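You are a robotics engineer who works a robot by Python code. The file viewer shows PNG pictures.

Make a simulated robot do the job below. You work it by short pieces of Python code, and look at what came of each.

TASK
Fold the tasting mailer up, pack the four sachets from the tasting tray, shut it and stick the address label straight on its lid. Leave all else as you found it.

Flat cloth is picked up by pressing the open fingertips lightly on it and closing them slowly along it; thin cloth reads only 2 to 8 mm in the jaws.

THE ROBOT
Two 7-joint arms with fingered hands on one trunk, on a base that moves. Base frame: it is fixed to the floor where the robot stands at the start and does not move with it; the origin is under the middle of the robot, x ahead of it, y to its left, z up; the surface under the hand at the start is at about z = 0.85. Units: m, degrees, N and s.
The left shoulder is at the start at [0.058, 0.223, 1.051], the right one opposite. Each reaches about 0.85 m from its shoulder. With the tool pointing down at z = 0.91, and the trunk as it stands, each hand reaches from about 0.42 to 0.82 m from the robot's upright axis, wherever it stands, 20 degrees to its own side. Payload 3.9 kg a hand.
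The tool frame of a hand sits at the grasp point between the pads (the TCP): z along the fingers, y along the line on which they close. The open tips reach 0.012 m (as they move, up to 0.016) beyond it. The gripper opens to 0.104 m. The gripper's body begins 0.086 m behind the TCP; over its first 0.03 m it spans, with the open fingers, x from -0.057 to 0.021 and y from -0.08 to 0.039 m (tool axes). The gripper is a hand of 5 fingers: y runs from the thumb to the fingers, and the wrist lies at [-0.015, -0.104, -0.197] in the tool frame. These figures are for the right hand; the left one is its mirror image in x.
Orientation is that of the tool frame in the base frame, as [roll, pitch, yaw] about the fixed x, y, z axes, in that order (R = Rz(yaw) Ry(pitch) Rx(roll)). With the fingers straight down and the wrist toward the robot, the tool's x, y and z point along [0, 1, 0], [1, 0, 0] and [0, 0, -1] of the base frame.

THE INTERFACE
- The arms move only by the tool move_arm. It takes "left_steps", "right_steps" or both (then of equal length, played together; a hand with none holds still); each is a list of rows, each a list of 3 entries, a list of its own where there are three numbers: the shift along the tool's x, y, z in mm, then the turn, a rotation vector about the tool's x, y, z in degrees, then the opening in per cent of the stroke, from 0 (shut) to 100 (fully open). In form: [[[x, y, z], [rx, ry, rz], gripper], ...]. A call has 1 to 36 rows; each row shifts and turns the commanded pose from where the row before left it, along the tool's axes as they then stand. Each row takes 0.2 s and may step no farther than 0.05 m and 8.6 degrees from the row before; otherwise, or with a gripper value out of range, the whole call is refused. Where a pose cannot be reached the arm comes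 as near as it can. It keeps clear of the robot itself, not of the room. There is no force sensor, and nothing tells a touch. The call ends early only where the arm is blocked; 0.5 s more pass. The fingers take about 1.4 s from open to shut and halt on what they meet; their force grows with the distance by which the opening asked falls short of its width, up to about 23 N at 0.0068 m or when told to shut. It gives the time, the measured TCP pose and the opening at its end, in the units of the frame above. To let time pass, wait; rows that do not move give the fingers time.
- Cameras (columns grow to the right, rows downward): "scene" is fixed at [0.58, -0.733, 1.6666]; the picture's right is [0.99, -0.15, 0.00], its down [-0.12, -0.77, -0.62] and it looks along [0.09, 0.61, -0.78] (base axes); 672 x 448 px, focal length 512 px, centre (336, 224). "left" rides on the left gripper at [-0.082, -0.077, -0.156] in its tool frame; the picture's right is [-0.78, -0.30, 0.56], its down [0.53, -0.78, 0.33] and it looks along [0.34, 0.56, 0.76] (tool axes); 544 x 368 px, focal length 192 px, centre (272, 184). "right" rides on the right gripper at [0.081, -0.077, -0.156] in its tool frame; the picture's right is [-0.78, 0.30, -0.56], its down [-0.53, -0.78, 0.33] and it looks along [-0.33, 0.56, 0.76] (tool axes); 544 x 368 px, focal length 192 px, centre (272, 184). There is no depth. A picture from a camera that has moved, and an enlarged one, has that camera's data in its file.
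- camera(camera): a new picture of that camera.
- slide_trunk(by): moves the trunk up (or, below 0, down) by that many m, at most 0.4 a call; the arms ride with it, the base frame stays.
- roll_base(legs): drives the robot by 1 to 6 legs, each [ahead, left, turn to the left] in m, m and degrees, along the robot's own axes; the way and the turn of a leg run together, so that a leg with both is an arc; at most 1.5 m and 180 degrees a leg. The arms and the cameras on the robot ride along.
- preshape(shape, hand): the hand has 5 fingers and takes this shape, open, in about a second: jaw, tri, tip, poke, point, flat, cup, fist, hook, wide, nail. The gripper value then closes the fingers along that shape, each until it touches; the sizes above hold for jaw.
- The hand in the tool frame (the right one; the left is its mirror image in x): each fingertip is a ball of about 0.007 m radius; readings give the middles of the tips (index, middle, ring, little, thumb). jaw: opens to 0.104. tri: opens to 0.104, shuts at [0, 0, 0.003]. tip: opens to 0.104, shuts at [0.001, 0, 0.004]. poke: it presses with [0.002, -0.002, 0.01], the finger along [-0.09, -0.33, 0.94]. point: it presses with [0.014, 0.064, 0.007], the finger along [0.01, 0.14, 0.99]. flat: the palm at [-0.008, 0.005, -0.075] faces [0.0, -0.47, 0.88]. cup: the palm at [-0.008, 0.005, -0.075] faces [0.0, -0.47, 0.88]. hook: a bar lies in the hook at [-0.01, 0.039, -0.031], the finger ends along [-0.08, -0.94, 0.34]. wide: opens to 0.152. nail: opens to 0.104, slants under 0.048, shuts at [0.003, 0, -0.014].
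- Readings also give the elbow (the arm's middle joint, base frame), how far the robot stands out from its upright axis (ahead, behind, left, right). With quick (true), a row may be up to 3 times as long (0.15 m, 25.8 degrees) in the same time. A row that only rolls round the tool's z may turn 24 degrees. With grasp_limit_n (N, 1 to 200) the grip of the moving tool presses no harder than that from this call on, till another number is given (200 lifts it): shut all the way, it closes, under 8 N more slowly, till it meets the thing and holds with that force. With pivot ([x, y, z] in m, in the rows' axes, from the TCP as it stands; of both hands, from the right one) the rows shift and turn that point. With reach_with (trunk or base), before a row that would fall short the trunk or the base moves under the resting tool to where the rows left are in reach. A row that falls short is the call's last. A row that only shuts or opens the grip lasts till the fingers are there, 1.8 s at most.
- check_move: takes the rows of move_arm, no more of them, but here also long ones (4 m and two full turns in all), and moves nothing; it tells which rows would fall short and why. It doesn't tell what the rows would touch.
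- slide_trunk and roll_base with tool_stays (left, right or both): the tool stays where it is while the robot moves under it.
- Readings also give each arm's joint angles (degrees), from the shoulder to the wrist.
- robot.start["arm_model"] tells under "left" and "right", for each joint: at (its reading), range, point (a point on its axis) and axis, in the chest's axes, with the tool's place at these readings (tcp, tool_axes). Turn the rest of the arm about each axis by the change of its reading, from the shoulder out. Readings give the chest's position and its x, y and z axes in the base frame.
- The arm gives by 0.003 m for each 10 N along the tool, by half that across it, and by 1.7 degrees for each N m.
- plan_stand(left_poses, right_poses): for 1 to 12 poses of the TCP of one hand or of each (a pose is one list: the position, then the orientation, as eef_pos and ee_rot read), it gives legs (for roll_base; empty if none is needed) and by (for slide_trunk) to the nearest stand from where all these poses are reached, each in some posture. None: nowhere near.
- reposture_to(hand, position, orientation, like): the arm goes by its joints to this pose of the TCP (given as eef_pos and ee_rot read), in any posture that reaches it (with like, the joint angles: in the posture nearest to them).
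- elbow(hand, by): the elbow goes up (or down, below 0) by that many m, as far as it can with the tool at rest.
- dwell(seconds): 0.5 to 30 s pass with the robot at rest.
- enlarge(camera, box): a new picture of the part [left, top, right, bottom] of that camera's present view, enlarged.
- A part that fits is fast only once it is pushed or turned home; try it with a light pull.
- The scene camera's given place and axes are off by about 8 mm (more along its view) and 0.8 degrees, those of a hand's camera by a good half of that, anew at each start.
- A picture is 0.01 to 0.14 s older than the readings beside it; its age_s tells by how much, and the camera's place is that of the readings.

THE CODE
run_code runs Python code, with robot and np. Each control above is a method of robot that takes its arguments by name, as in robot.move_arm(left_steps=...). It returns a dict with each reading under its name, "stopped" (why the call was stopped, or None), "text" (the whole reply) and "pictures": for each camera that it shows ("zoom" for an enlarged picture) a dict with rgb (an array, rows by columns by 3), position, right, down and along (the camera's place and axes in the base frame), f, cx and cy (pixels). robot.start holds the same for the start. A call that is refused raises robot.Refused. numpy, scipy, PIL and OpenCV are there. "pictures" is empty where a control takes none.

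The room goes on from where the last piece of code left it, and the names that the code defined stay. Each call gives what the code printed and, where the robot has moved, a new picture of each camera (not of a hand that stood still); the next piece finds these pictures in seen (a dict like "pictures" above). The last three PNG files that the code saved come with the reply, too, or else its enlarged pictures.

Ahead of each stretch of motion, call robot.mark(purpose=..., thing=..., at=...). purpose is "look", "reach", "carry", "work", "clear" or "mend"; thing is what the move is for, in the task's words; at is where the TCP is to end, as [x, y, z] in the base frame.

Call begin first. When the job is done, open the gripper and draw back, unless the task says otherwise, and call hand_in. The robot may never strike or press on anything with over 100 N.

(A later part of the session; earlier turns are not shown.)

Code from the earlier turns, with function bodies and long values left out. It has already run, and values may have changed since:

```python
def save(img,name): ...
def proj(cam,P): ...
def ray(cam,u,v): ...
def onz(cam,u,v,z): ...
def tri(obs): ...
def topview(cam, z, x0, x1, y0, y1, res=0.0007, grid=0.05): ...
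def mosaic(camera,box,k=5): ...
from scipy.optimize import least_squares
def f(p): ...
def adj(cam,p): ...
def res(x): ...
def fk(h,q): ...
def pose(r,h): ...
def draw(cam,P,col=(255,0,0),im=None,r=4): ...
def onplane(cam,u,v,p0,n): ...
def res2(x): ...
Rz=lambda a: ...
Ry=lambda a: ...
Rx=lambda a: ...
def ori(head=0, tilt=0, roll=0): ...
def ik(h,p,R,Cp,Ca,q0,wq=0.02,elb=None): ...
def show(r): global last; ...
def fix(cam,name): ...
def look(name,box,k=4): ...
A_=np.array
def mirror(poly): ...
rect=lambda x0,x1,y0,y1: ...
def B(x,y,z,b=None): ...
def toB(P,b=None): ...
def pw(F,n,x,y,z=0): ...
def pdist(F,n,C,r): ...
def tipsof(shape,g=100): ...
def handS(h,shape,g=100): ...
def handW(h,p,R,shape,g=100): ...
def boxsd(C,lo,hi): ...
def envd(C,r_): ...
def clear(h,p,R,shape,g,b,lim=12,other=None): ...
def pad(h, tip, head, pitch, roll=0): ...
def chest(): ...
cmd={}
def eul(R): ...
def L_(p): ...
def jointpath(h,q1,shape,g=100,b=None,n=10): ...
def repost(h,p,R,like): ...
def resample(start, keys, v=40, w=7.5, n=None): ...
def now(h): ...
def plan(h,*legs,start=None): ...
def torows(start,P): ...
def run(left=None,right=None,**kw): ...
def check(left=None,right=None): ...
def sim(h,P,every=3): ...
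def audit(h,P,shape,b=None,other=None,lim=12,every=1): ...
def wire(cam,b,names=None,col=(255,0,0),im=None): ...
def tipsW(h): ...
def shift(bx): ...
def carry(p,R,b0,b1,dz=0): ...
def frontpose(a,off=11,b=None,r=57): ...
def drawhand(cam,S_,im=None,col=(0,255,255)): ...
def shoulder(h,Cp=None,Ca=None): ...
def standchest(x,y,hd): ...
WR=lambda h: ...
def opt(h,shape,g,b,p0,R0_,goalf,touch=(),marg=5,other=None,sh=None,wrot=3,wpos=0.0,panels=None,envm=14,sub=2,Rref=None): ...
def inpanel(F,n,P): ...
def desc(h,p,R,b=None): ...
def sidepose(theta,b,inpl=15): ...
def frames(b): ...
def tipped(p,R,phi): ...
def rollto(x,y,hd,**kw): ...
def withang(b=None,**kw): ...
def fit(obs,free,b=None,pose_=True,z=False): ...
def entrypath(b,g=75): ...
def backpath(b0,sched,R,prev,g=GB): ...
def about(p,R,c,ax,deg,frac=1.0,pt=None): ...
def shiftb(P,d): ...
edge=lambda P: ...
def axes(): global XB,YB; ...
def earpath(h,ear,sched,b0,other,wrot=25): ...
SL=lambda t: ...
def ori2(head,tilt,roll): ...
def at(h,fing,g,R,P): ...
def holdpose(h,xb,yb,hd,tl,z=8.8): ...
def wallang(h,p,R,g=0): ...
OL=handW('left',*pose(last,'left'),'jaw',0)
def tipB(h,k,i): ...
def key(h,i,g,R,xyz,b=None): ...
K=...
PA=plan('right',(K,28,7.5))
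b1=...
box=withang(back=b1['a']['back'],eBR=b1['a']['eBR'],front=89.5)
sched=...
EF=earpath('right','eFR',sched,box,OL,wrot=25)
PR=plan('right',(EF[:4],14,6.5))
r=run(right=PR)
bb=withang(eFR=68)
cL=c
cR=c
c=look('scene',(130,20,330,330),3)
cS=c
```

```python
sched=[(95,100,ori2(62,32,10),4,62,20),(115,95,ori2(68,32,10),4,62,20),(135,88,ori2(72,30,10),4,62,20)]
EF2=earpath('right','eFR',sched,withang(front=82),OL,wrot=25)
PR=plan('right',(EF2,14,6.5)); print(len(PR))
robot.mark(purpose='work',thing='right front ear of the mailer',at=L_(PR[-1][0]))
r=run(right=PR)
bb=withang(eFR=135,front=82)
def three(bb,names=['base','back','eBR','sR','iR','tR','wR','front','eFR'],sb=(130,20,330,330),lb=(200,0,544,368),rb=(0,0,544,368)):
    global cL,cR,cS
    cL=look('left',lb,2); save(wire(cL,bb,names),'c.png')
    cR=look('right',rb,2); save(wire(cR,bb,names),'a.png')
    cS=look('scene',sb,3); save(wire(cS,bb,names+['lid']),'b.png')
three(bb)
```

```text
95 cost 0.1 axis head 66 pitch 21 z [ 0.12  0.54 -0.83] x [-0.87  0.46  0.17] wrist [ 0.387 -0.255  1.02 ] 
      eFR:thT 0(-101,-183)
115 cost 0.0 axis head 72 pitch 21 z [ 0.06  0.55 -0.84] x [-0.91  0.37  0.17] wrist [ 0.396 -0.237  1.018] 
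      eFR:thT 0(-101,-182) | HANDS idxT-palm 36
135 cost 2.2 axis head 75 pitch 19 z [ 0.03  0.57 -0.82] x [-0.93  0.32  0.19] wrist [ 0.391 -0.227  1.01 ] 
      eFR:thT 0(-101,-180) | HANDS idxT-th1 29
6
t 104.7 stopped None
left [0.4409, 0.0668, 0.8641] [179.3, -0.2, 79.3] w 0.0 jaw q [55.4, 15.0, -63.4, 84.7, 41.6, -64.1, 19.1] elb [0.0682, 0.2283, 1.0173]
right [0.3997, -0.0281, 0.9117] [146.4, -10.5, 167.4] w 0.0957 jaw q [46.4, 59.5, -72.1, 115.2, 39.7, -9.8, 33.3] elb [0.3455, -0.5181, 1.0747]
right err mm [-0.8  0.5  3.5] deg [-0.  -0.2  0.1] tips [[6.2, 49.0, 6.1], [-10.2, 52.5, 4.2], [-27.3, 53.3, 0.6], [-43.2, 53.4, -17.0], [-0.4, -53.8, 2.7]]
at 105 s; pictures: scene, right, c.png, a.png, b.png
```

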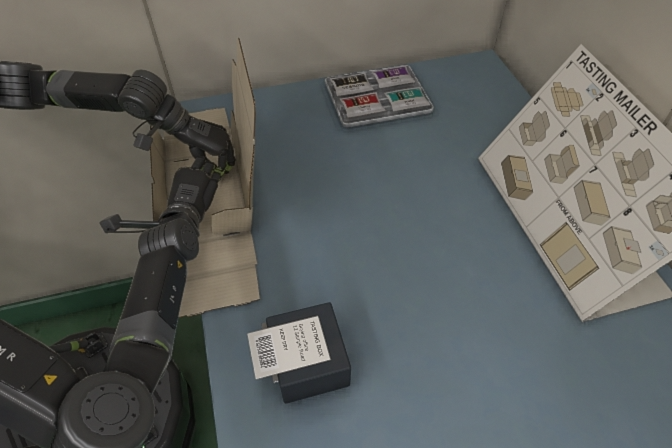

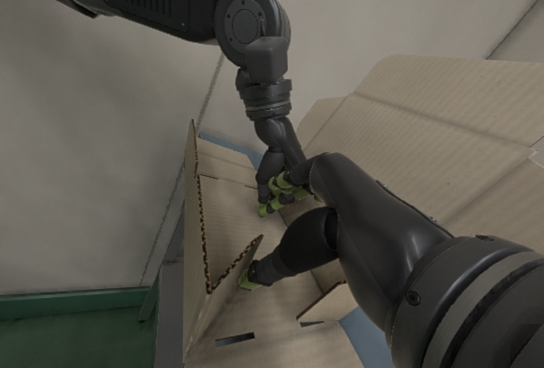

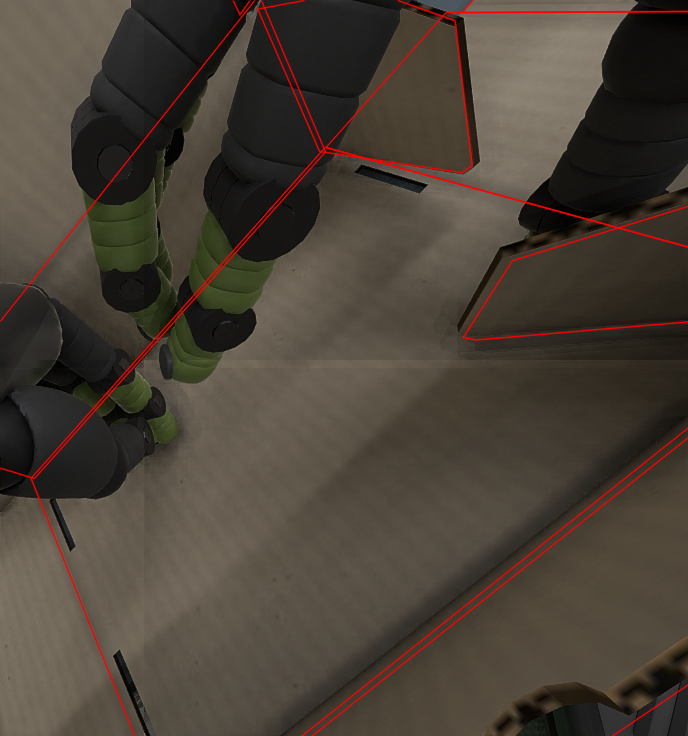

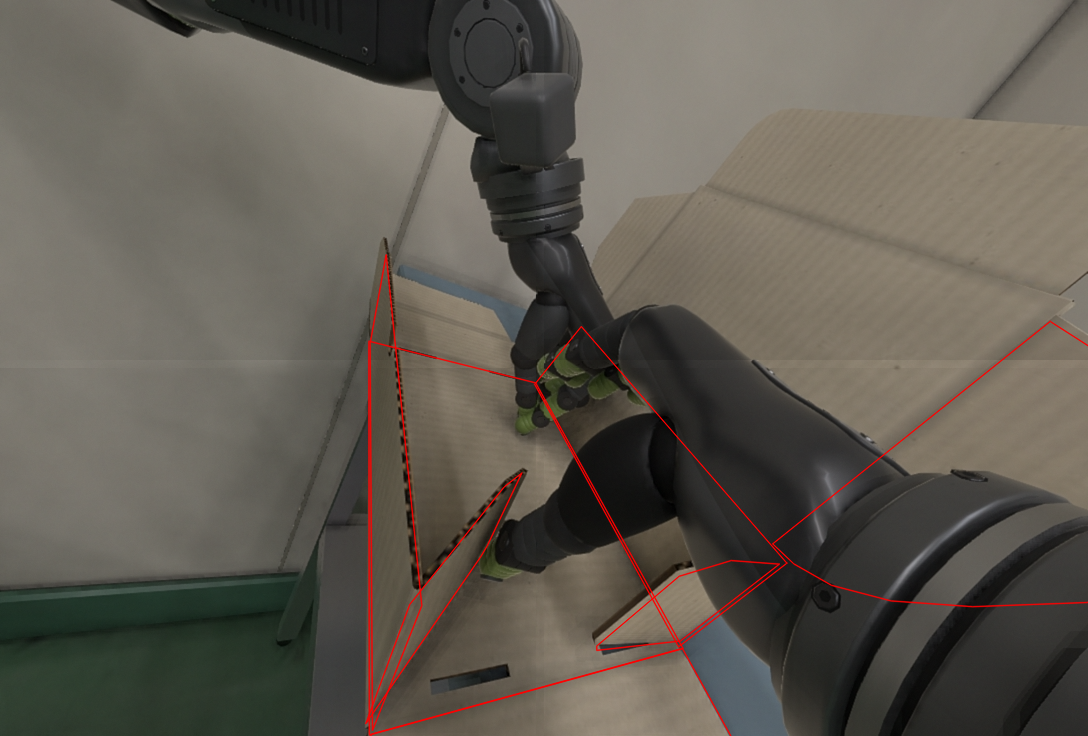

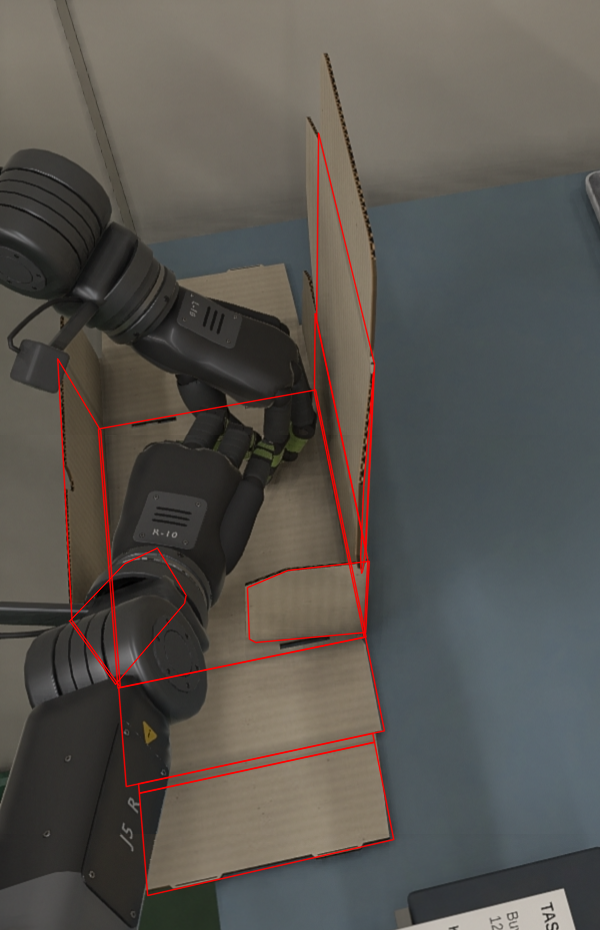

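```python
box=withang(eFR=90,front=82)
def sidepose(h,s,f1,f2,g,R,rr,xx,other,b0=None,thumb=None,wrot=25,pen=0,sh=None,envm=20):
    S='L' if h=='left' else 'R'; sg=1 if h=='left' else -1
    b=withang(b0,**{'s'+S:s,'t'+S:f1,'i'+S:f2}); F=frames(b)
    def goalf(F,T,p,R):
        q=inpanel(F,'i'+S,T[1]); zs=[inpanel(F,'i'+S,T[j])[2] for j in range(3)]
        o=[(max(zs)+8.6-pen)*1.0,(q[1]*sg-207-rr)*0.5,(q[0]-xx)*0.5]
        if thumb is not None:
            t=inpanel(F,'s'+S,T[4]); o+=[(t[2]+9.3+thumb[0])*1.0,(t[1]*sg-122.5-thumb[1])*0.15]
        return o
    p=at(h,1,g,R,pw(F,'i'+S,xx,sg*(207+rr),-12))
    p,R,c=opt(h,'jaw',g,b,p,R,goalf,touch=[('i'+S,t) for t in('idxT','midT','ringT','idx2','mid2','ring2')]+[('s'+S,'thT'),('s'+S,'th2')],marg=4,other=other,sh=sh,panels=['base','back','lid','front']+[k+S for k in('eB','eF','w','s','t','i')],envm=envm,wrot=wrot)
    k=(p,R,g); print((s,f1,f2,g),'cost %.1f'%c,desc(h,p,R,b),'mid',tipB(h,k,1).round(),'th',tipB(h,k,4).round(),'\n     ',clear(h,p,R,'jaw',g,b,7,other))
    return k
SR=[sidepose('right',0,0,0,40,ori2(32,68,0),42,-55,OL),
    sidepose('right',15,9,7,40,ori2(38,64,0),45,-50,OL),
    sidepose('right',40,11,9,40,ori2(52,56,0),48,-30,OL),
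    sidepose('right',65,11,9,50,ori2(68,50,0),50,-10,OL),
    sidepose('right',90,11,9,60,ori2(80,46,0),52,5,OL),
    sidepose('right',90,35,15,70,ori2(84,38,0),52,5,OL),
    sidepose('right',90,60,20,70,ori2(86,28,0),52,5,OL)]
sim('right',SR,1)
```

```text
(0, 0, 0, 40) cost 10.5 axis head 34 pitch -7 z [ 0.71  0.5  -0.5 ] x [-0.56  0.83  0.05] wrist [ 0.192 -0.397  0.832] mid [ -65. -254.   -9.] th [ -96. -259.  -51.] 
      iR:midT -8(-69,-257)
(15, 9, 7, 40) cost 7.6 axis head 40 pitch -19 z [ 0.69  0.65 -0.3 ] x [-0.66  0.74  0.09] wrist [ 0.229 -0.411  0.819] mid [ -54. -256.   30.] th [ -77. -257.  -17.] 
      iR:mid2 -3(-67,-282)
(40, 11, 9, 40) cost 2.2 axis head 53 pitch -6 z [ 0.5   0.69 -0.52] x [-0.8   0.6   0.03] wrist [ 0.286 -0.416  0.932] mid [ -30. -226.   87.] th [ -57. -242.   44.] 
      iR:idx2 -1(-54,-275)
(65, 11, 9, 50) cost 0.0 axis head 68 pitch 3 z [ 0.29  0.71 -0.64] x [-0.93  0.37  0.  ] wrist [ 0.358 -0.389  1.002] mid [ -10. -175.  124.] th [ -36. -210.   78.] 
      iR:idxT -0(-27,-256)
(90, 11, 9, 60) cost 0.0 axis head 80 pitch 7 z [ 0.12  0.71 -0.69] x [-0.98  0.17  0.  ] wrist [ 0.416 -0.335  1.026] mid [   5. -113.  135.] th [ -15. -163.   84.] 
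      iR:idxT -0(-12,-259)
(90, 35, 15, 70) cost 0.0 axis head 84 pitch 15 z [ 0.06  0.61 -0.79] x [-0.99  0.1   0.  ] wrist [ 0.43  -0.304  1.043] mid [  5. -84. 122.] th [ -13. -151.   72.] 
      iR:idxT -0(-12,-260)
(90, 60, 20, 70) cost 0.0 axis head 86 pitch 25 z [ 0.03  0.47 -0.88] x [-1.    0.07  0.  ] wrist [ 0.436 -0.27   1.058] mid [  5. -67.  97.] th [ -11. -142.   59.] 
      iR:midT -0(5,-259)
0 [-43.  33.  -8. 112.  38.  37. -14.] 0.0 elb [ 0.03 -0.59  0.99] wr [ 0.19 -0.4   0.83]
1 [-38.  41. -12. 106.  34.  52.  -2.] 0.0 elb [ 0.07 -0.6   0.99] wr [ 0.23 -0.41  0.82]
2 [-44.  57.   1. 122.  41.  28.   2.] 0.0 elb [ 0.13 -0.64  1.06] wr [ 0.29 -0.42  0.93]
3 [-29.  78.  -7. 123.  41.  21.  17.] 0.0 elb [ 0.24 -0.64  1.13] wr [ 0.36 -0.39  1.  ]
4 [ 23.  75. -48. 116.  -0.  20.  62.] 0.0 elb [ 0.29 -0.6   1.12] wr [ 0.42 -0.34  1.03]
5 [ 47.  73. -70. 114. -23.  18.  87.] 0.0 elb [ 0.32 -0.57  1.13] wr [ 0.43 -0.3   1.04]
6 [ 71.  69. -93. 113. -46.  16. 115.] 0.0 elb [ 0.35 -0.55  1.15] wr [ 0.44 -0.27  1.06]
at 105 s; pictures: none, as the robot has not moved
```

```python
def contact(h,b,pan,g,R,xy,fing=1,parts=('idx','mid','ring','lit'),gap=0,side=-1,shape='jaw',far=70):
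    F=frames(b); C0,r_,n=handS(h,shape,g); m=A_([k.startswith(parts) for k in n])
    for z in np.arange(far,-5,-0.5):
        p=A_(pw(F,pan,xy[0],xy[1],side*z))-R@(tipsof(shape,g)[fing]*[1 if h=='right' else -1,1,1]/1000)
        if pdist(F,pan,(p+C0@R.T)[m],r_[m])[0].min()<=gap: break
    return (p,R,g)
def rep(h,k,b,other,lim=7,tag=''):
    print(tag,'mid',tipB(h,k,1).round(),'th',tipB(h,k,4).round(),'wr',(k[0]+k[1]@WR(h)).round(2),'d %.2f'%np.linalg.norm(k[0]+k[1]@WR(h)-shoulder(h)),'|',clear(h,k[0],k[1],'jaw',k[2],b,lim,other))
def sb(s,f1,f2,S='R',b=None): return withang(b,**{'s'+S:s,'t'+S:f1,'i'+S:f2})
SR=[]
for s,f1,f2,g,R,xy in [(0,0,0,85,ori2(50,72,0),(-60,-248)),(12,9,7,80,ori2(50,70,0),(-56,-248)),(25,11,9,60,ori2(52,66,0),(-48,-248)),(40,11,9,50,ori2(56,62,0),(-32,-250)),(65,11,9,50,ori2(68,52,0),(-10,-255)),(90,11,9,60,ori2(80,46,0),(5,-259))]:
    k=contact('right',sb(s,f1,f2),'iR',g,R,xy); rep('right',k,sb(s,f1,f2),OL,tag=s); SR.append(k)
sim('right',SR,1)
```

```text
0 mid [ -60. -248.  -27.] th [ -90. -267. -123.] wr [ 0.25 -0.43  0.74] d 0.49 | iR:ring2 -0(-69,-286) | table:litT 7
12 mid [ -56. -249.   21.] th [ -87. -269.  -69.] wr [ 0.25 -0.44  0.8 ] d 0.44 | iR:mid2 -0(-76,-280)
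25 mid [ -48. -239.   53.] th [ -76. -258.  -14.] wr [ 0.27 -0.43  0.86] d 0.39 | iR:idx2 -0(-73,-259)
40 mid [ -32. -222.   83.] th [ -59. -242.   29.] wr [ 0.29 -0.42  0.91] d 0.36 | iR:idx2 -0(-53,-258)
65 mid [ -10. -175.  122.] th [ -35. -208.   75.] wr [ 0.36 -0.39  0.99] d 0.34 | iR:idxT -0(-27,-254)
90 mid [   5. -113.  136.] th [ -15. -164.   84.] wr [ 0.42 -0.34  1.03] d 0.37 | iR:idxT -0(-12,-259)
0 [ -8.  55. -58.  84.  50.  77. -12.] 0.0 elb [ 0.2  -0.58  1.  ] wr [ 0.25 -0.44  0.74]
1 [-11.  64. -57.  99.  55.  72. -17.] 0.0 elb [ 0.22 -0.61  1.05] wr [ 0.25 -0.44  0.8 ]
2 [-11.  73. -55. 110.  61.  65. -20.] 0.0 elb [ 0.24 -0.62  1.09] wr [ 0.27 -0.43  0.86]
3 [ -7.  80. -52. 118.  66.  56. -18.] 0.0 elb [ 0.25 -0.63  1.13] wr [ 0.29 -0.42  0.91]
4 [  4.  86. -46. 122.  58.  32.   2.] 0.0 elb [ 0.27 -0.62  1.16] wr [ 0.36 -0.39  0.99]
5 [ 41.  78. -69. 116.  17.  21.  47.] 0.0 elb [ 0.3  -0.59  1.14] wr [ 0.42 -0.34  1.03]
at 105 s; pictures: none, as the robot has not moved
```

```python
def span(h,F_,T_,head,xx,b=None):
    # middle fingertip at B(xx,F_[0],F_[1]), thumb tip at (y,z)=T_ ; heading head (box frame)
    def f(x):
        k=key(h,1,x[0],ori2(head,x[1],0),(xx,*F_),b); t=toB(k[0]+k[1]@(tipsof('jaw',k[2])[4]*[1 if h=='right' else -1,1,1]/1000),b); return t[1:]-A_(T_)
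    s=least_squares(f,[50,10]); return key(h,1,float(s.x[0]),ori2(head,s.x[1],0),(xx,*F_),b),s.x
RO=[]
for ph,F_,T_ in [(50,(-83,122),(-140,68)),(80,(-65,96),(-132,58)),(110,(-63,66),(-132,52)),(140,(-75,42),(-132,42)),(165,(-93,28),(-132,32)),(180,(-107,24),(-132,28))]:
    k,x=span('right',F_,T_,86,5); rep('right',k,sb(90,ph*0.55,ph*0.45) if ph<150 else sb(90,90,ph-90),OL,tag=(ph,x.round().tolist())); RO.append(k)
K=[key('right',4,88,ori2(68,32,8),(-20,-115,24)),key('right',4,85,ori2(60,36,6),(-24,-165,28)),key('right',4,70,ori2(52,48,0),(-70,-250,24)),key('right',1,70,ori2(48,62,0),(-92,-262,45)),key('right',1,85,ori2(50,72,0),(-100,-268,-8)),key('right',1,85,ori2(50,72,0),(-88,-262,-32)),key('right',1,85,ori2(50,72,0),(-62,-249,-32))]
PA=plan('right',(K,35,7.5)); print(len(PA))
for i,k in enumerate(PA): rep('right',k,withang(eFR=90),OL,lim=10,tag=i)
PS=plan('right',(SR,20,7),start=PA[-1]); PO=plan('right',(RO,15,7),start=PS[-1]); print(len(PS),len(PO))
sim('right',PA+PS+PO,3)
rr=check(right=PA+PS+PO)
```

```text
(50, [65.0, 45.0]) mid [  5. -83. 122.] th [ -10. -140.   68.] wr [ 0.44 -0.31  1.02] d 0.40 | iR:idxT -2(-12,-260)
(80, [64.0, 31.0]) mid [  5. -65.  96.] th [ -11. -132.   58.] wr [ 0.44 -0.27  1.05] d 0.38 | eFR:thT 3(-130,-198) | sR:thT 1(-11,-182) | iR:midT -3(5,-262)
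(110, [58.0, 13.0]) mid [  5. -63.  66.] th [ -11. -132.   52.] wr [ 0.43 -0.23  1.08] d 0.38 | eFR:thT 2(-124,-198) | sR:thT 0(-11,-176) | iR:midT -3(5,-262)
(140, [46.0, 3.0]) mid [  5. -75.  42.] th [ -10. -132.   42.] wr [ 0.43 -0.2   1.09] d 0.39 | eFR:thT 2(-114,-197) | sR:thT 0(-10,-166) | iR:idxT -1(-12,-260)
(165, [30.0, -2.0]) mid [  5. -93.  28.] th [  -8. -132.   32.] wr [ 0.43 -0.19  1.08] d 0.40 | eFR:thT 2(-104,-197) | sR:thT 0(-8,-156) | iR:idxT -0(-12,-259)
(180, [18.0, -2.0]) mid [   5. -107.   24.] th [  -7. -132.   28.] wr [ 0.44 -0.2   1.08] d 0.40 | eFR:thT 2(-100,-197) | eBR:ringT 3(100,-184) | sR:thT 0(-7,-152) | iR:idxT -2(-13,-259)
12
0 mid [ 31. -38.  76.] th [ -20. -115.   24.] wr [ 0.4  -0.25  1.01] d 0.37 | eFR:th2 -9(-111,-184)
1 mid [ 32. -77.  81.] th [ -23. -146.   26.] wr [ 0.38 -0.28  1.01] d 0.35 | 
2 mid [  26. -114.   85.] th [ -29. -175.   27.] wr [ 0.36 -0.32  1.  ] d 0.33 | eBR:ringT 4(161,-175)
3 mid [   8. -148.   86.] th [ -44. -201.   26.] wr [ 0.33 -0.35  0.99] d 0.32 | 
4 mid [ -10. -182.   86.] th [ -58. -228.   25.] wr [ 0.3  -0.38  0.98] d 0.31 | 
5 mid [ -29. -214.   83.] th [ -74. -252.   21.] wr [ 0.28 -0.41  0.96] d 0.31 | 
6 mid [ -55. -233.   68.] th [ -96. -266.    0.] wr [ 0.25 -0.43  0.92] d 0.33 | 
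7 mid [ -80. -253.   52.] th [-118. -280.  -20.] wr [ 0.22 -0.45  0.88] d 0.36 | 
8 mid [ -94. -263.   30.] th [-129. -286.  -51.] wr [ 0.21 -0.46  0.83] d 0.40 | 
9 mid [ -98. -267.    2.] th [-130. -287.  -90.] wr [ 0.21 -0.46  0.78] d 0.45 | iR:ringT 8(-88,-280)
10 mid [ -90. -263.  -27.] th [-120. -282. -124.] wr [ 0.22 -0.45  0.74] d 0.49 | 
11 mid [ -62. -249.  -32.] th [ -92. -268. -128.] wr [ 0.25 -0.44  0.74] d 0.50 | iR:ring2 4(-71,-287) | table:litT 9
14 10
0 [ 44.  64. -70. 116.  38. -10.  34.] 0.0 elb [ 0.33 -0.54  1.09] wr [ 0.4  -0.25  1.01]
3 [-21.  61. -10. 127.  12.  -5.  40.] 0.0 elb [ 0.2  -0.62  1.04] wr [ 0.33 -0.35  0.99]
6 [-49.  40.   9. 124.   4.  22.  28.] 0.0 elb [ 0.04 -0.62  1.03] wr [ 0.25 -0.43  0.92]
9 [-42.  28.   1.  96.   0.  59.  22.] 0.0 elb [ 0.01 -0.57  0.98] wr [ 0.21 -0.46  0.78]
12 [-32.  27.  -2.  88.  -1.  59.  23.] 0.0 elb [ 0.04 -0.55  0.95] wr [ 0.25 -0.44  0.76]
15 [-38.  32.   2. 104.   1.  47.  26.] 0.0 elb [ 0.04 -0.58  0.98] wr [ 0.26 -0.44  0.82]
18 [-40.  41.   5. 115.   3.  33.  31.] 0.0 elb [ 0.07 -0.61  1.  ] wr [ 0.28 -0.42  0.89]
21 [-34.  59.   3. 121.   6.  21.  41.] 0.0 elb [ 0.16 -0.63  1.05] wr [ 0.34 -0.4   0.97]
24 [ -2.  73. -24. 118.  -1.  19.  59.] 0.0 elb [ 0.26 -0.61  1.1 ] wr [ 0.4  -0.36  1.01]
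27 [ 28.  68. -49. 110. -21.  25.  80.] 0.0 elb [ 0.3  -0.57  1.09] wr [ 0.44 -0.31  1.02]
30 [ 65.  67. -86. 113. -64.  19. 132.] 0.0 elb [ 0.35 -0.54  1.14] wr [ 0.44 -0.26  1.06]
33 [ 78.  59. -94. 111. -93.  36. 166.] 0.0 elb [ 0.38 -0.5   1.16] wr [ 0.43 -0.2   1.09]
35 [ 79.  58. -97. 110. -96.  42. 168.] 0.0 elb [ 0.39 -0.49  1.16] wr [ 0.44 -0.2   1.08]
every row is in reach
right fingertips at the last pose, as now bent (base frame): [[0.409, -0.051, 0.874], [0.426, -0.047, 0.876], [0.442, -0.046, 0.88], [0.458, -0.045, 0.897], [0.42, -0.154, 0.881]]
at 105 s; pictures: scene
```

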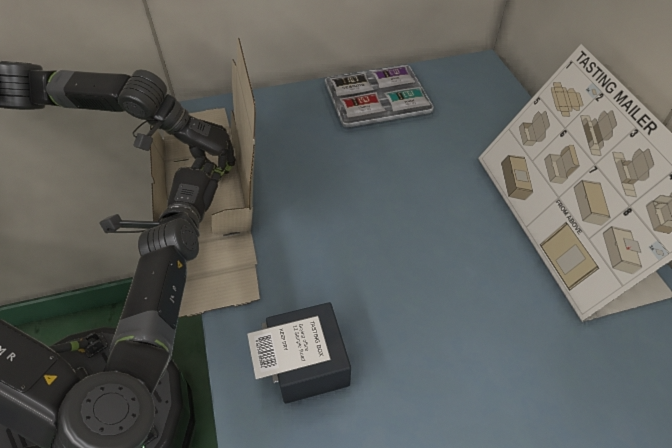

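```python
K[1]=key('right',4,85,ori2(60,38,6),(-24,-165,30))
K[4]=key('right',1,85,ori2(50,72,0),(-103,-270,-8))
PA=plan('right',(K,35,7.5))
robot.mark(purpose='reach',thing='right side flap of the mailer',at=L_(PA[-1][0]))
r=run(right=PA)
three(box)
```

```text
t 107.7 stopped None
left [0.4389, 0.0668, 0.8646] [179.1, -0.3, 79.3] w 0.0 jaw q [55.4, 14.9, -63.4, 84.6, 41.6, -64.1, 19.0] elb [0.0682, 0.2283, 1.0173]
right [0.3536, -0.2424, 0.7754] [107.7, 0.0, 146.4] w 0.0889 jaw q [-29.8, 16.8, 7.1, 83.9, -16.7, 63.9, 33.2] elb [0.0148, -0.5053, 0.9251]
right err mm [-2.5  3.   2. ] deg [ 0.2 -0.2  0.3] tips [[5.7, 52.2, 4.0], [-11.6, 52.2, 3.1], [-26.8, 51.9, -0.1], [-43.2, 51.4, -16.0], [-0.4, -51.9, 2.7]]
at 108 s; pictures: scene, right, c.png, a.png, b.png
```

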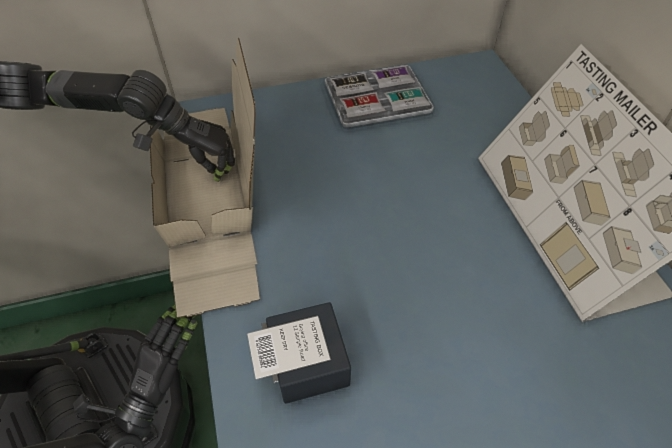

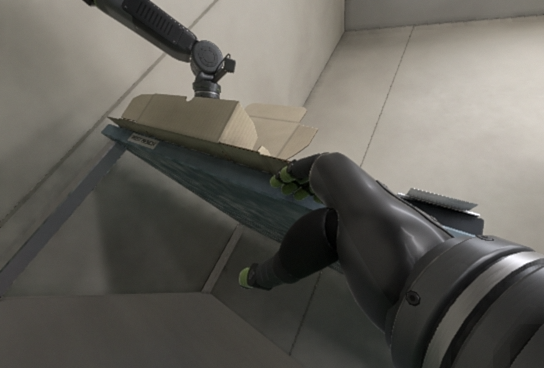

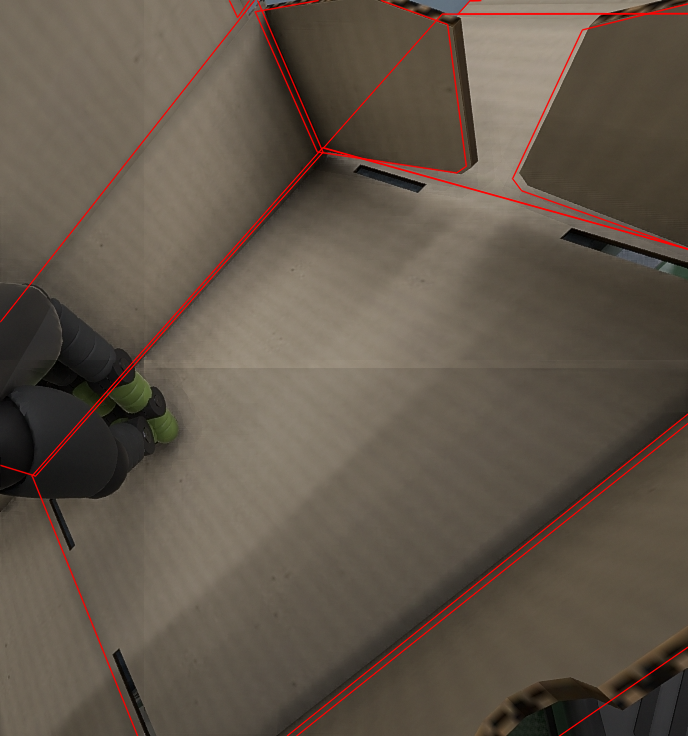

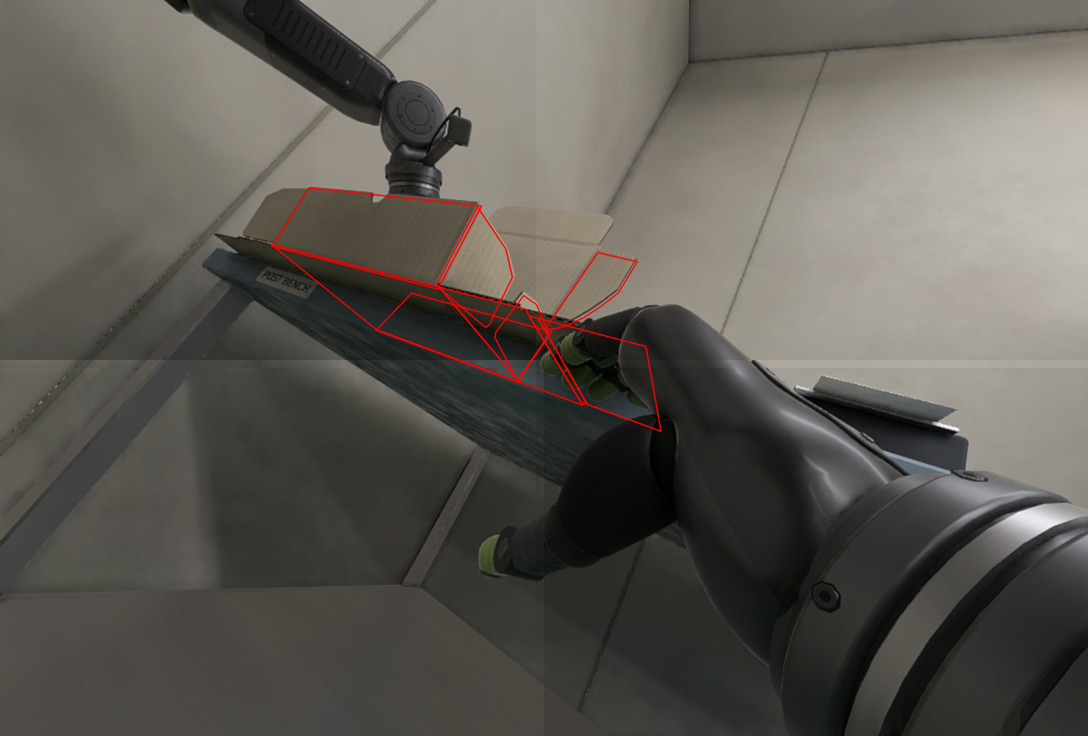

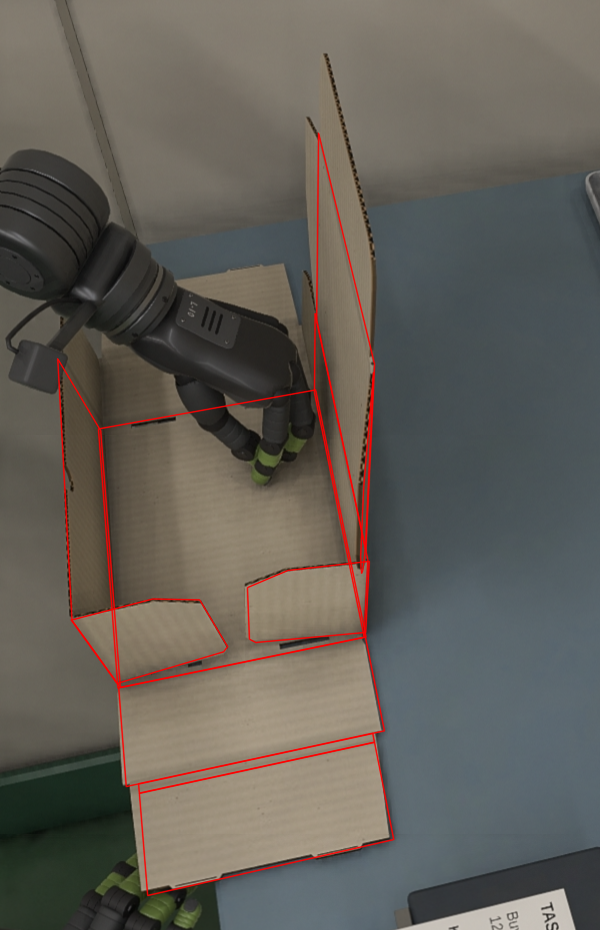

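```python
PS=plan('right',(SR,20,7))
PLh=[(cmd['left'][0]+A_([0,0,-0.0015]),cmd['left'][1],0)]
robot.mark(purpose='work',thing='right side wall of the mailer',at=L_(PS[-1][0]))
r=run(right=PS,left=PLh)
three(sb(90,11,9))
```

```text
t 110.9 stopped None
left [0.4394, 0.0667, 0.8644] [179.3, -0.2, 79.2] w 0.0 jaw q [55.3, 15.0, -63.3, 84.7, 41.7, -63.9, 18.9] elb [0.0642, 0.2267, 1.0178]
right [0.415, -0.1209, 0.9658] [134.0, -0.2, 176.3] w 0.0625 jaw q [10.5, 71.3, -31.5, 116.8, -20.1, 20.3, 80.7] elb [0.2766, -0.5996, 1.0893]
left err mm [-0.6  0.7 10.5] deg [ 0.1 -0.7  0.1] tips [[-8.1, 0.4, 2.9], [10.8, 3.5, 3.3], [27.2, 3.6, -0.2], [42.5, 4.7, -11.7], [0.1, 3.3, -0.7]]
right err mm [-0.5 -0.   1.8] deg [0.  0.2 0.2] tips [[5.2, 40.4, 2.6], [-11.5, 38.5, 4.0], [-27.2, 38.6, -0.3], [-43.0, 40.6, -12.6], [-0.7, -39.0, 3.1]]
at 111 s; pictures: scene, right, c.png, a.png, b.png
```

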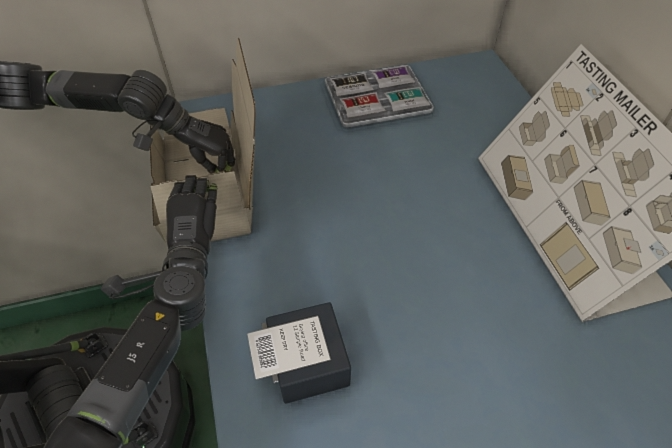

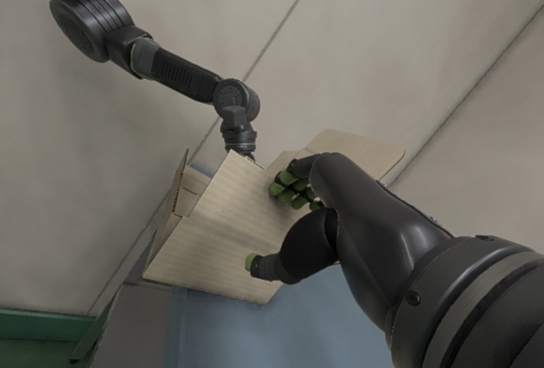

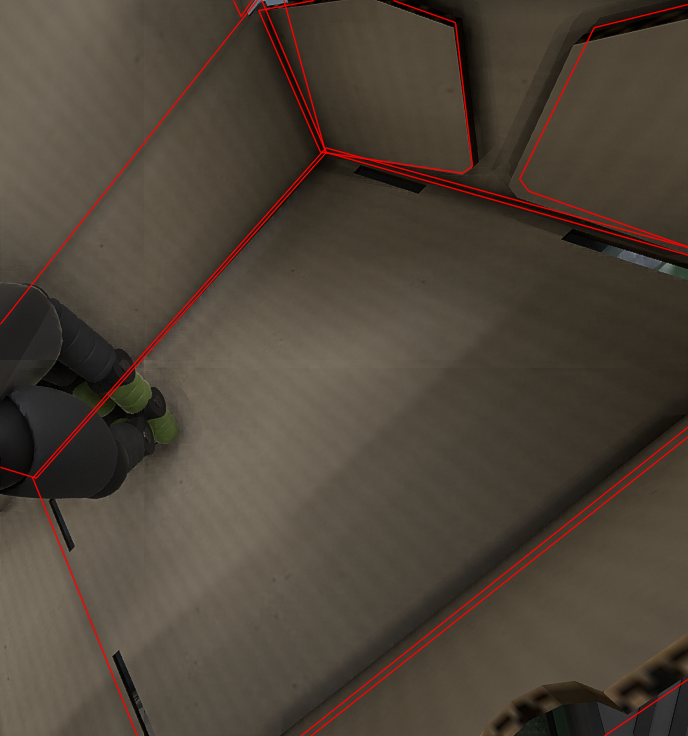

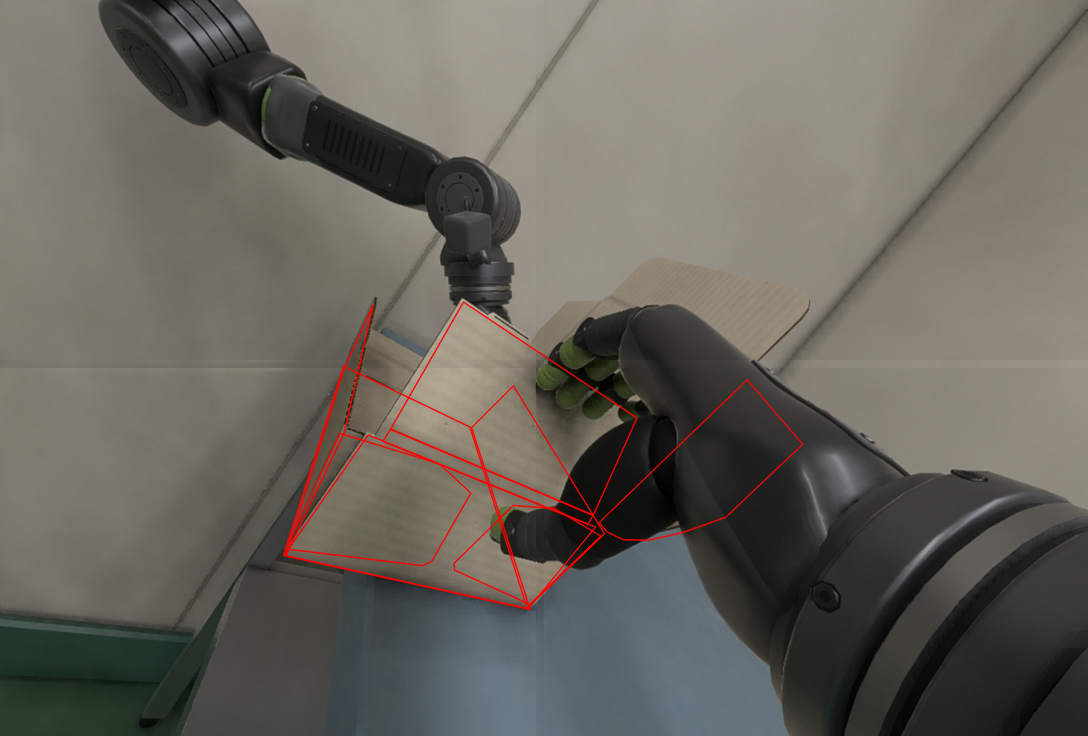

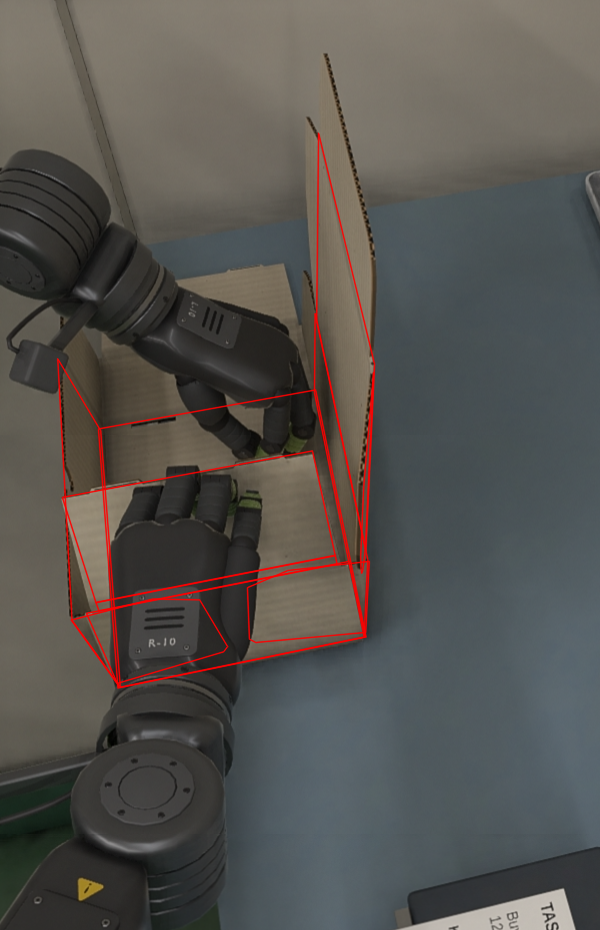

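```python
PO=plan('right',(RO[:3],14,6.5)); print(len(PO)); sim('right',PO,2)
robot.mark(purpose='work',thing='right inner flap of the mailer',at=L_(PO[-1][0]))
r=run(right=PO)
three(sb(90,62,50))
```

```text
8
0 [ 16.  69. -36. 114. -24.  23.  83.] 0.0 elb [ 0.28 -0.59  1.08] wr [ 0.42 -0.32  1.02]
2 [ 28.  67. -47. 111. -33.  25.  93.] 0.0 elb [ 0.31 -0.57  1.08] wr [ 0.44 -0.3   1.02]
4 [ 49.  67. -68. 112. -59.  21. 122.] 0.0 elb [ 0.33 -0.55  1.11] wr [ 0.44 -0.27  1.05]
6 [ 60.  65. -76. 113. -83.  29. 150.] 0.0 elb [ 0.35 -0.53  1.12] wr [ 0.43 -0.24  1.07]
7 [ 63.  62. -78. 113. -90.  34. 158.] 0.0 elb [ 0.36 -0.52  1.12] wr [ 0.43 -0.23  1.08]
t 113.1 stopped None
left [0.4394, 0.0667, 0.8643] [179.3, -0.2, 79.2] w 0.0 jaw q [55.3, 15.0, -63.4, 84.6, 41.7, -63.9, 18.9] elb [0.0642, 0.2267, 1.0178]
right [0.4133, -0.0792, 0.9161] [166.6, 0.0, -177.9] w 0.057 jaw q [71.3, 62.6, -87.5, 113.1, -88.8, 30.8, 159.6] elb [0.3715, -0.5144, 1.1414]
right err mm [-0.2  0.2  2.3] deg [0.1 0.  0. ] tips [[6.2, 35.6, 3.4], [-11.7, 36.2, 3.2], [-27.1, 34.2, 0.1], [-42.3, 35.6, -12.3], [-0.6, -34.2, 3.7]]
at 113 s; pictures: scene, right, c.png, a.png, b.png
```

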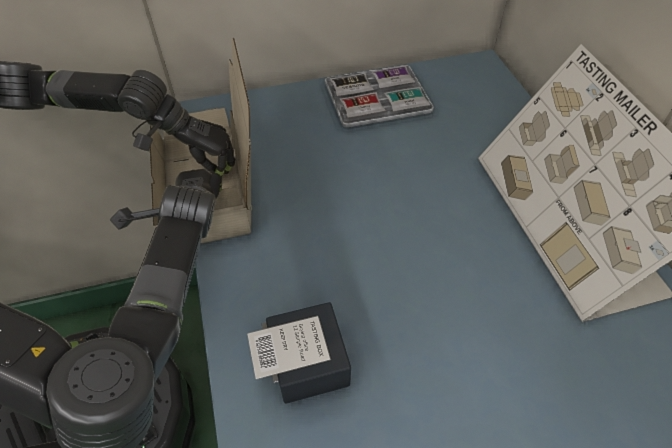

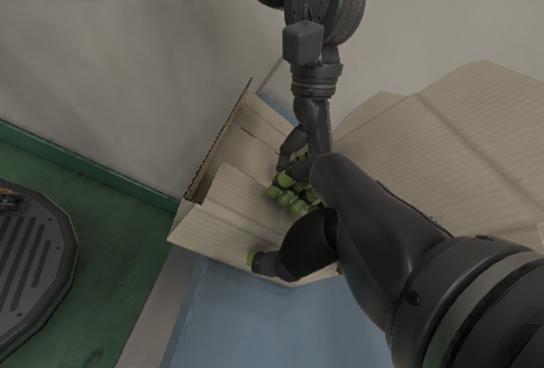

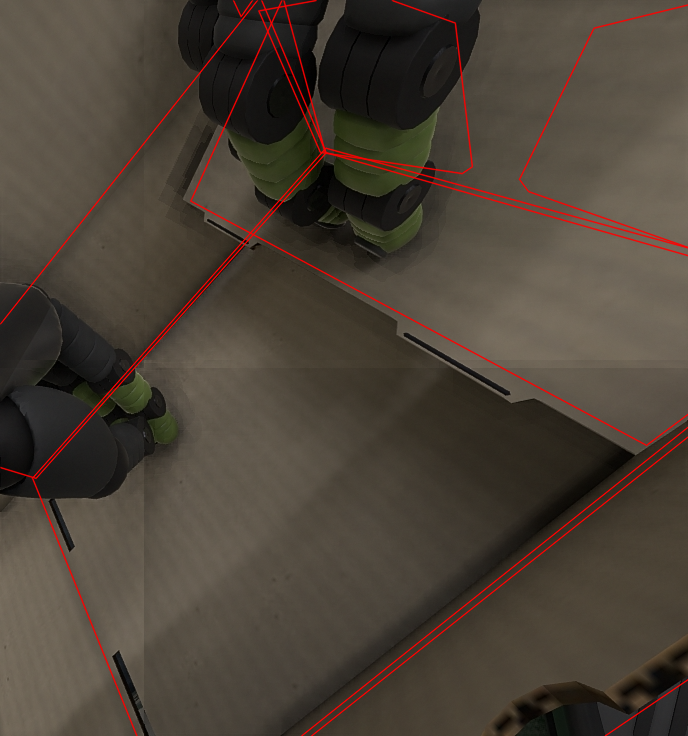

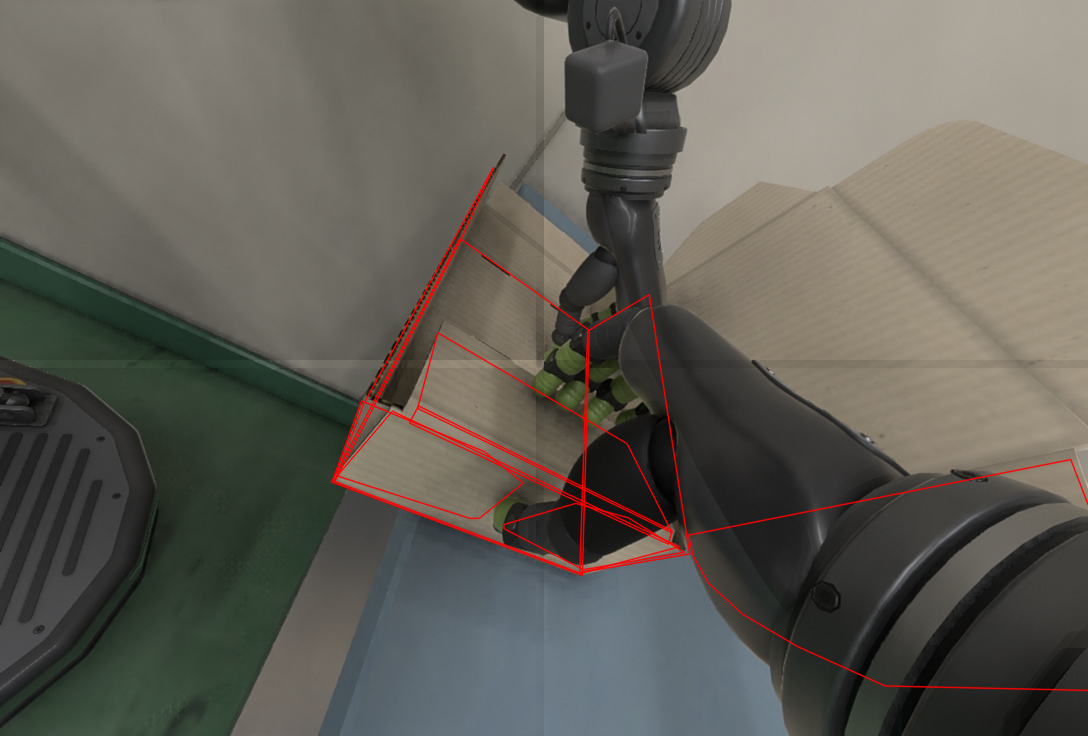

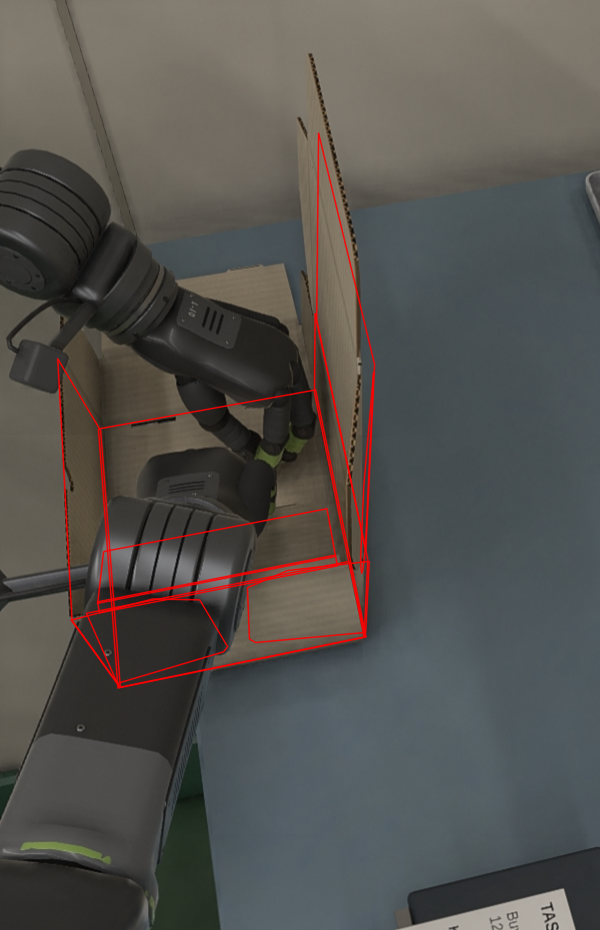

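```python
RO2=[]
for ph,F_,T_ in [(125,(-67,53),(-131.5,46)),(140,(-75,41),(-131.5,39)),(165,(-93,27),(-131.5,27)),(180,(-108,23),(-131.5,23))]:
    k,x=span('right',F_,T_,86,5); rep('right',k,sb(90,ph*0.55,ph*0.45) if ph<150 else sb(90,90,ph-90),OL,tag=(ph,x.round().tolist())); RO2.append(k)
PO=plan('right',(RO2,10,5)); print(len(PO)); sim('right',PO,2); check(right=PO)
robot.mark(purpose='work',thing='right inner flap of the mailer',at=L_(PO[-1][0]))
r=run(right=PO)
three(sb(90,90,90,b=withang(back=84,front=84)),lb=(280,20,544,200))
cL=look('left',(340,40,544,170),5); save(cL['rgb'],'c.png')
```

```text
(125, [53.0, 8.0]) mid [  5. -67.  53.] th [ -10. -131.   46.] wr [ 0.43 -0.21  1.08] d 0.39 | eFR:thT 2(-118,-197) | sR:thT -0(-10,-170) | iR:midT -2(5,-262)
(140, [45.0, 5.0]) mid [  5. -75.  41.] th [ -10. -132.   39.] wr [ 0.43 -0.2   1.08] d 0.39 | eFR:thT 1(-111,-197) | sR:thT -1(-10,-163) | iR:idxT -2(-12,-261)
(165, [29.0, 4.0]) mid [  5. -93.  27.] th [  -8. -131.   27.] wr [ 0.44 -0.21  1.07] d 0.39 | eFR:thT 2(-99,-196) | sR:thT -0(-8,-151) | iR:idxT -1(-12,-260)
(180, [16.0, 7.0]) mid [   5. -108.   23.] th [  -7. -132.   23.] wr [ 0.44 -0.23  1.06] d 0.39 | eFR:thT 2(-95,-197) | eBR:litT 0(115,-170) | sR:thT -0(-7,-147) | tR:lit1 4(40,-219) | iR:litT -4(38,-243)
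5
0 [ 72.  61. -89. 112. -92.  35. 163.] 0.0 elb [ 0.38 -0.5   1.14] wr [ 0.43 -0.21  1.08]
2 [ 73.  60. -90. 111. -95.  38. 165.] 0.0 elb [ 0.38 -0.5   1.14] wr [ 0.43 -0.21  1.08]
4 [ 70.  62. -90. 111. -91.  33. 159.] 0.0 elb [ 0.37 -0.51  1.14] wr [ 0.44 -0.23  1.06]
every row is in reach
right fingertips at the last pose, as now bent (base frame): [[0.41, -0.064, 0.879], [0.427, -0.064, 0.88], [0.443, -0.066, 0.883], [0.459, -0.066, 0.895], [0.418, -0.135, 0.872]]
t 114.6 stopped None
left [0.4394, 0.0668, 0.8644] [179.2, -0.1, 79.2] w 0.0 jaw q [55.3, 14.9, -63.4, 84.6, 41.7, -63.8, 18.9] elb [0.066, 0.2277, 1.0151]
right [0.4163, -0.0944, 0.8827] [172.6, 0.3, -177.8] w 0.0436 jaw q [70.2, 61.7, -89.4, 111.2, -92.6, 33.9, 160.7] elb [0.3728, -0.5112, 1.1376]
right err mm [-1.3  7.2  5.5] deg [ 0.3 -0.3  0.1] tips [[6.0, 31.2, 4.4], [-11.0, 31.8, 4.1], [-26.8, 31.6, -0.1], [-43.3, 28.6, -11.9], [1.0, -24.0, 1.8]]
at 116 s; pictures: scene, right, a.png, b.png, c.png
```

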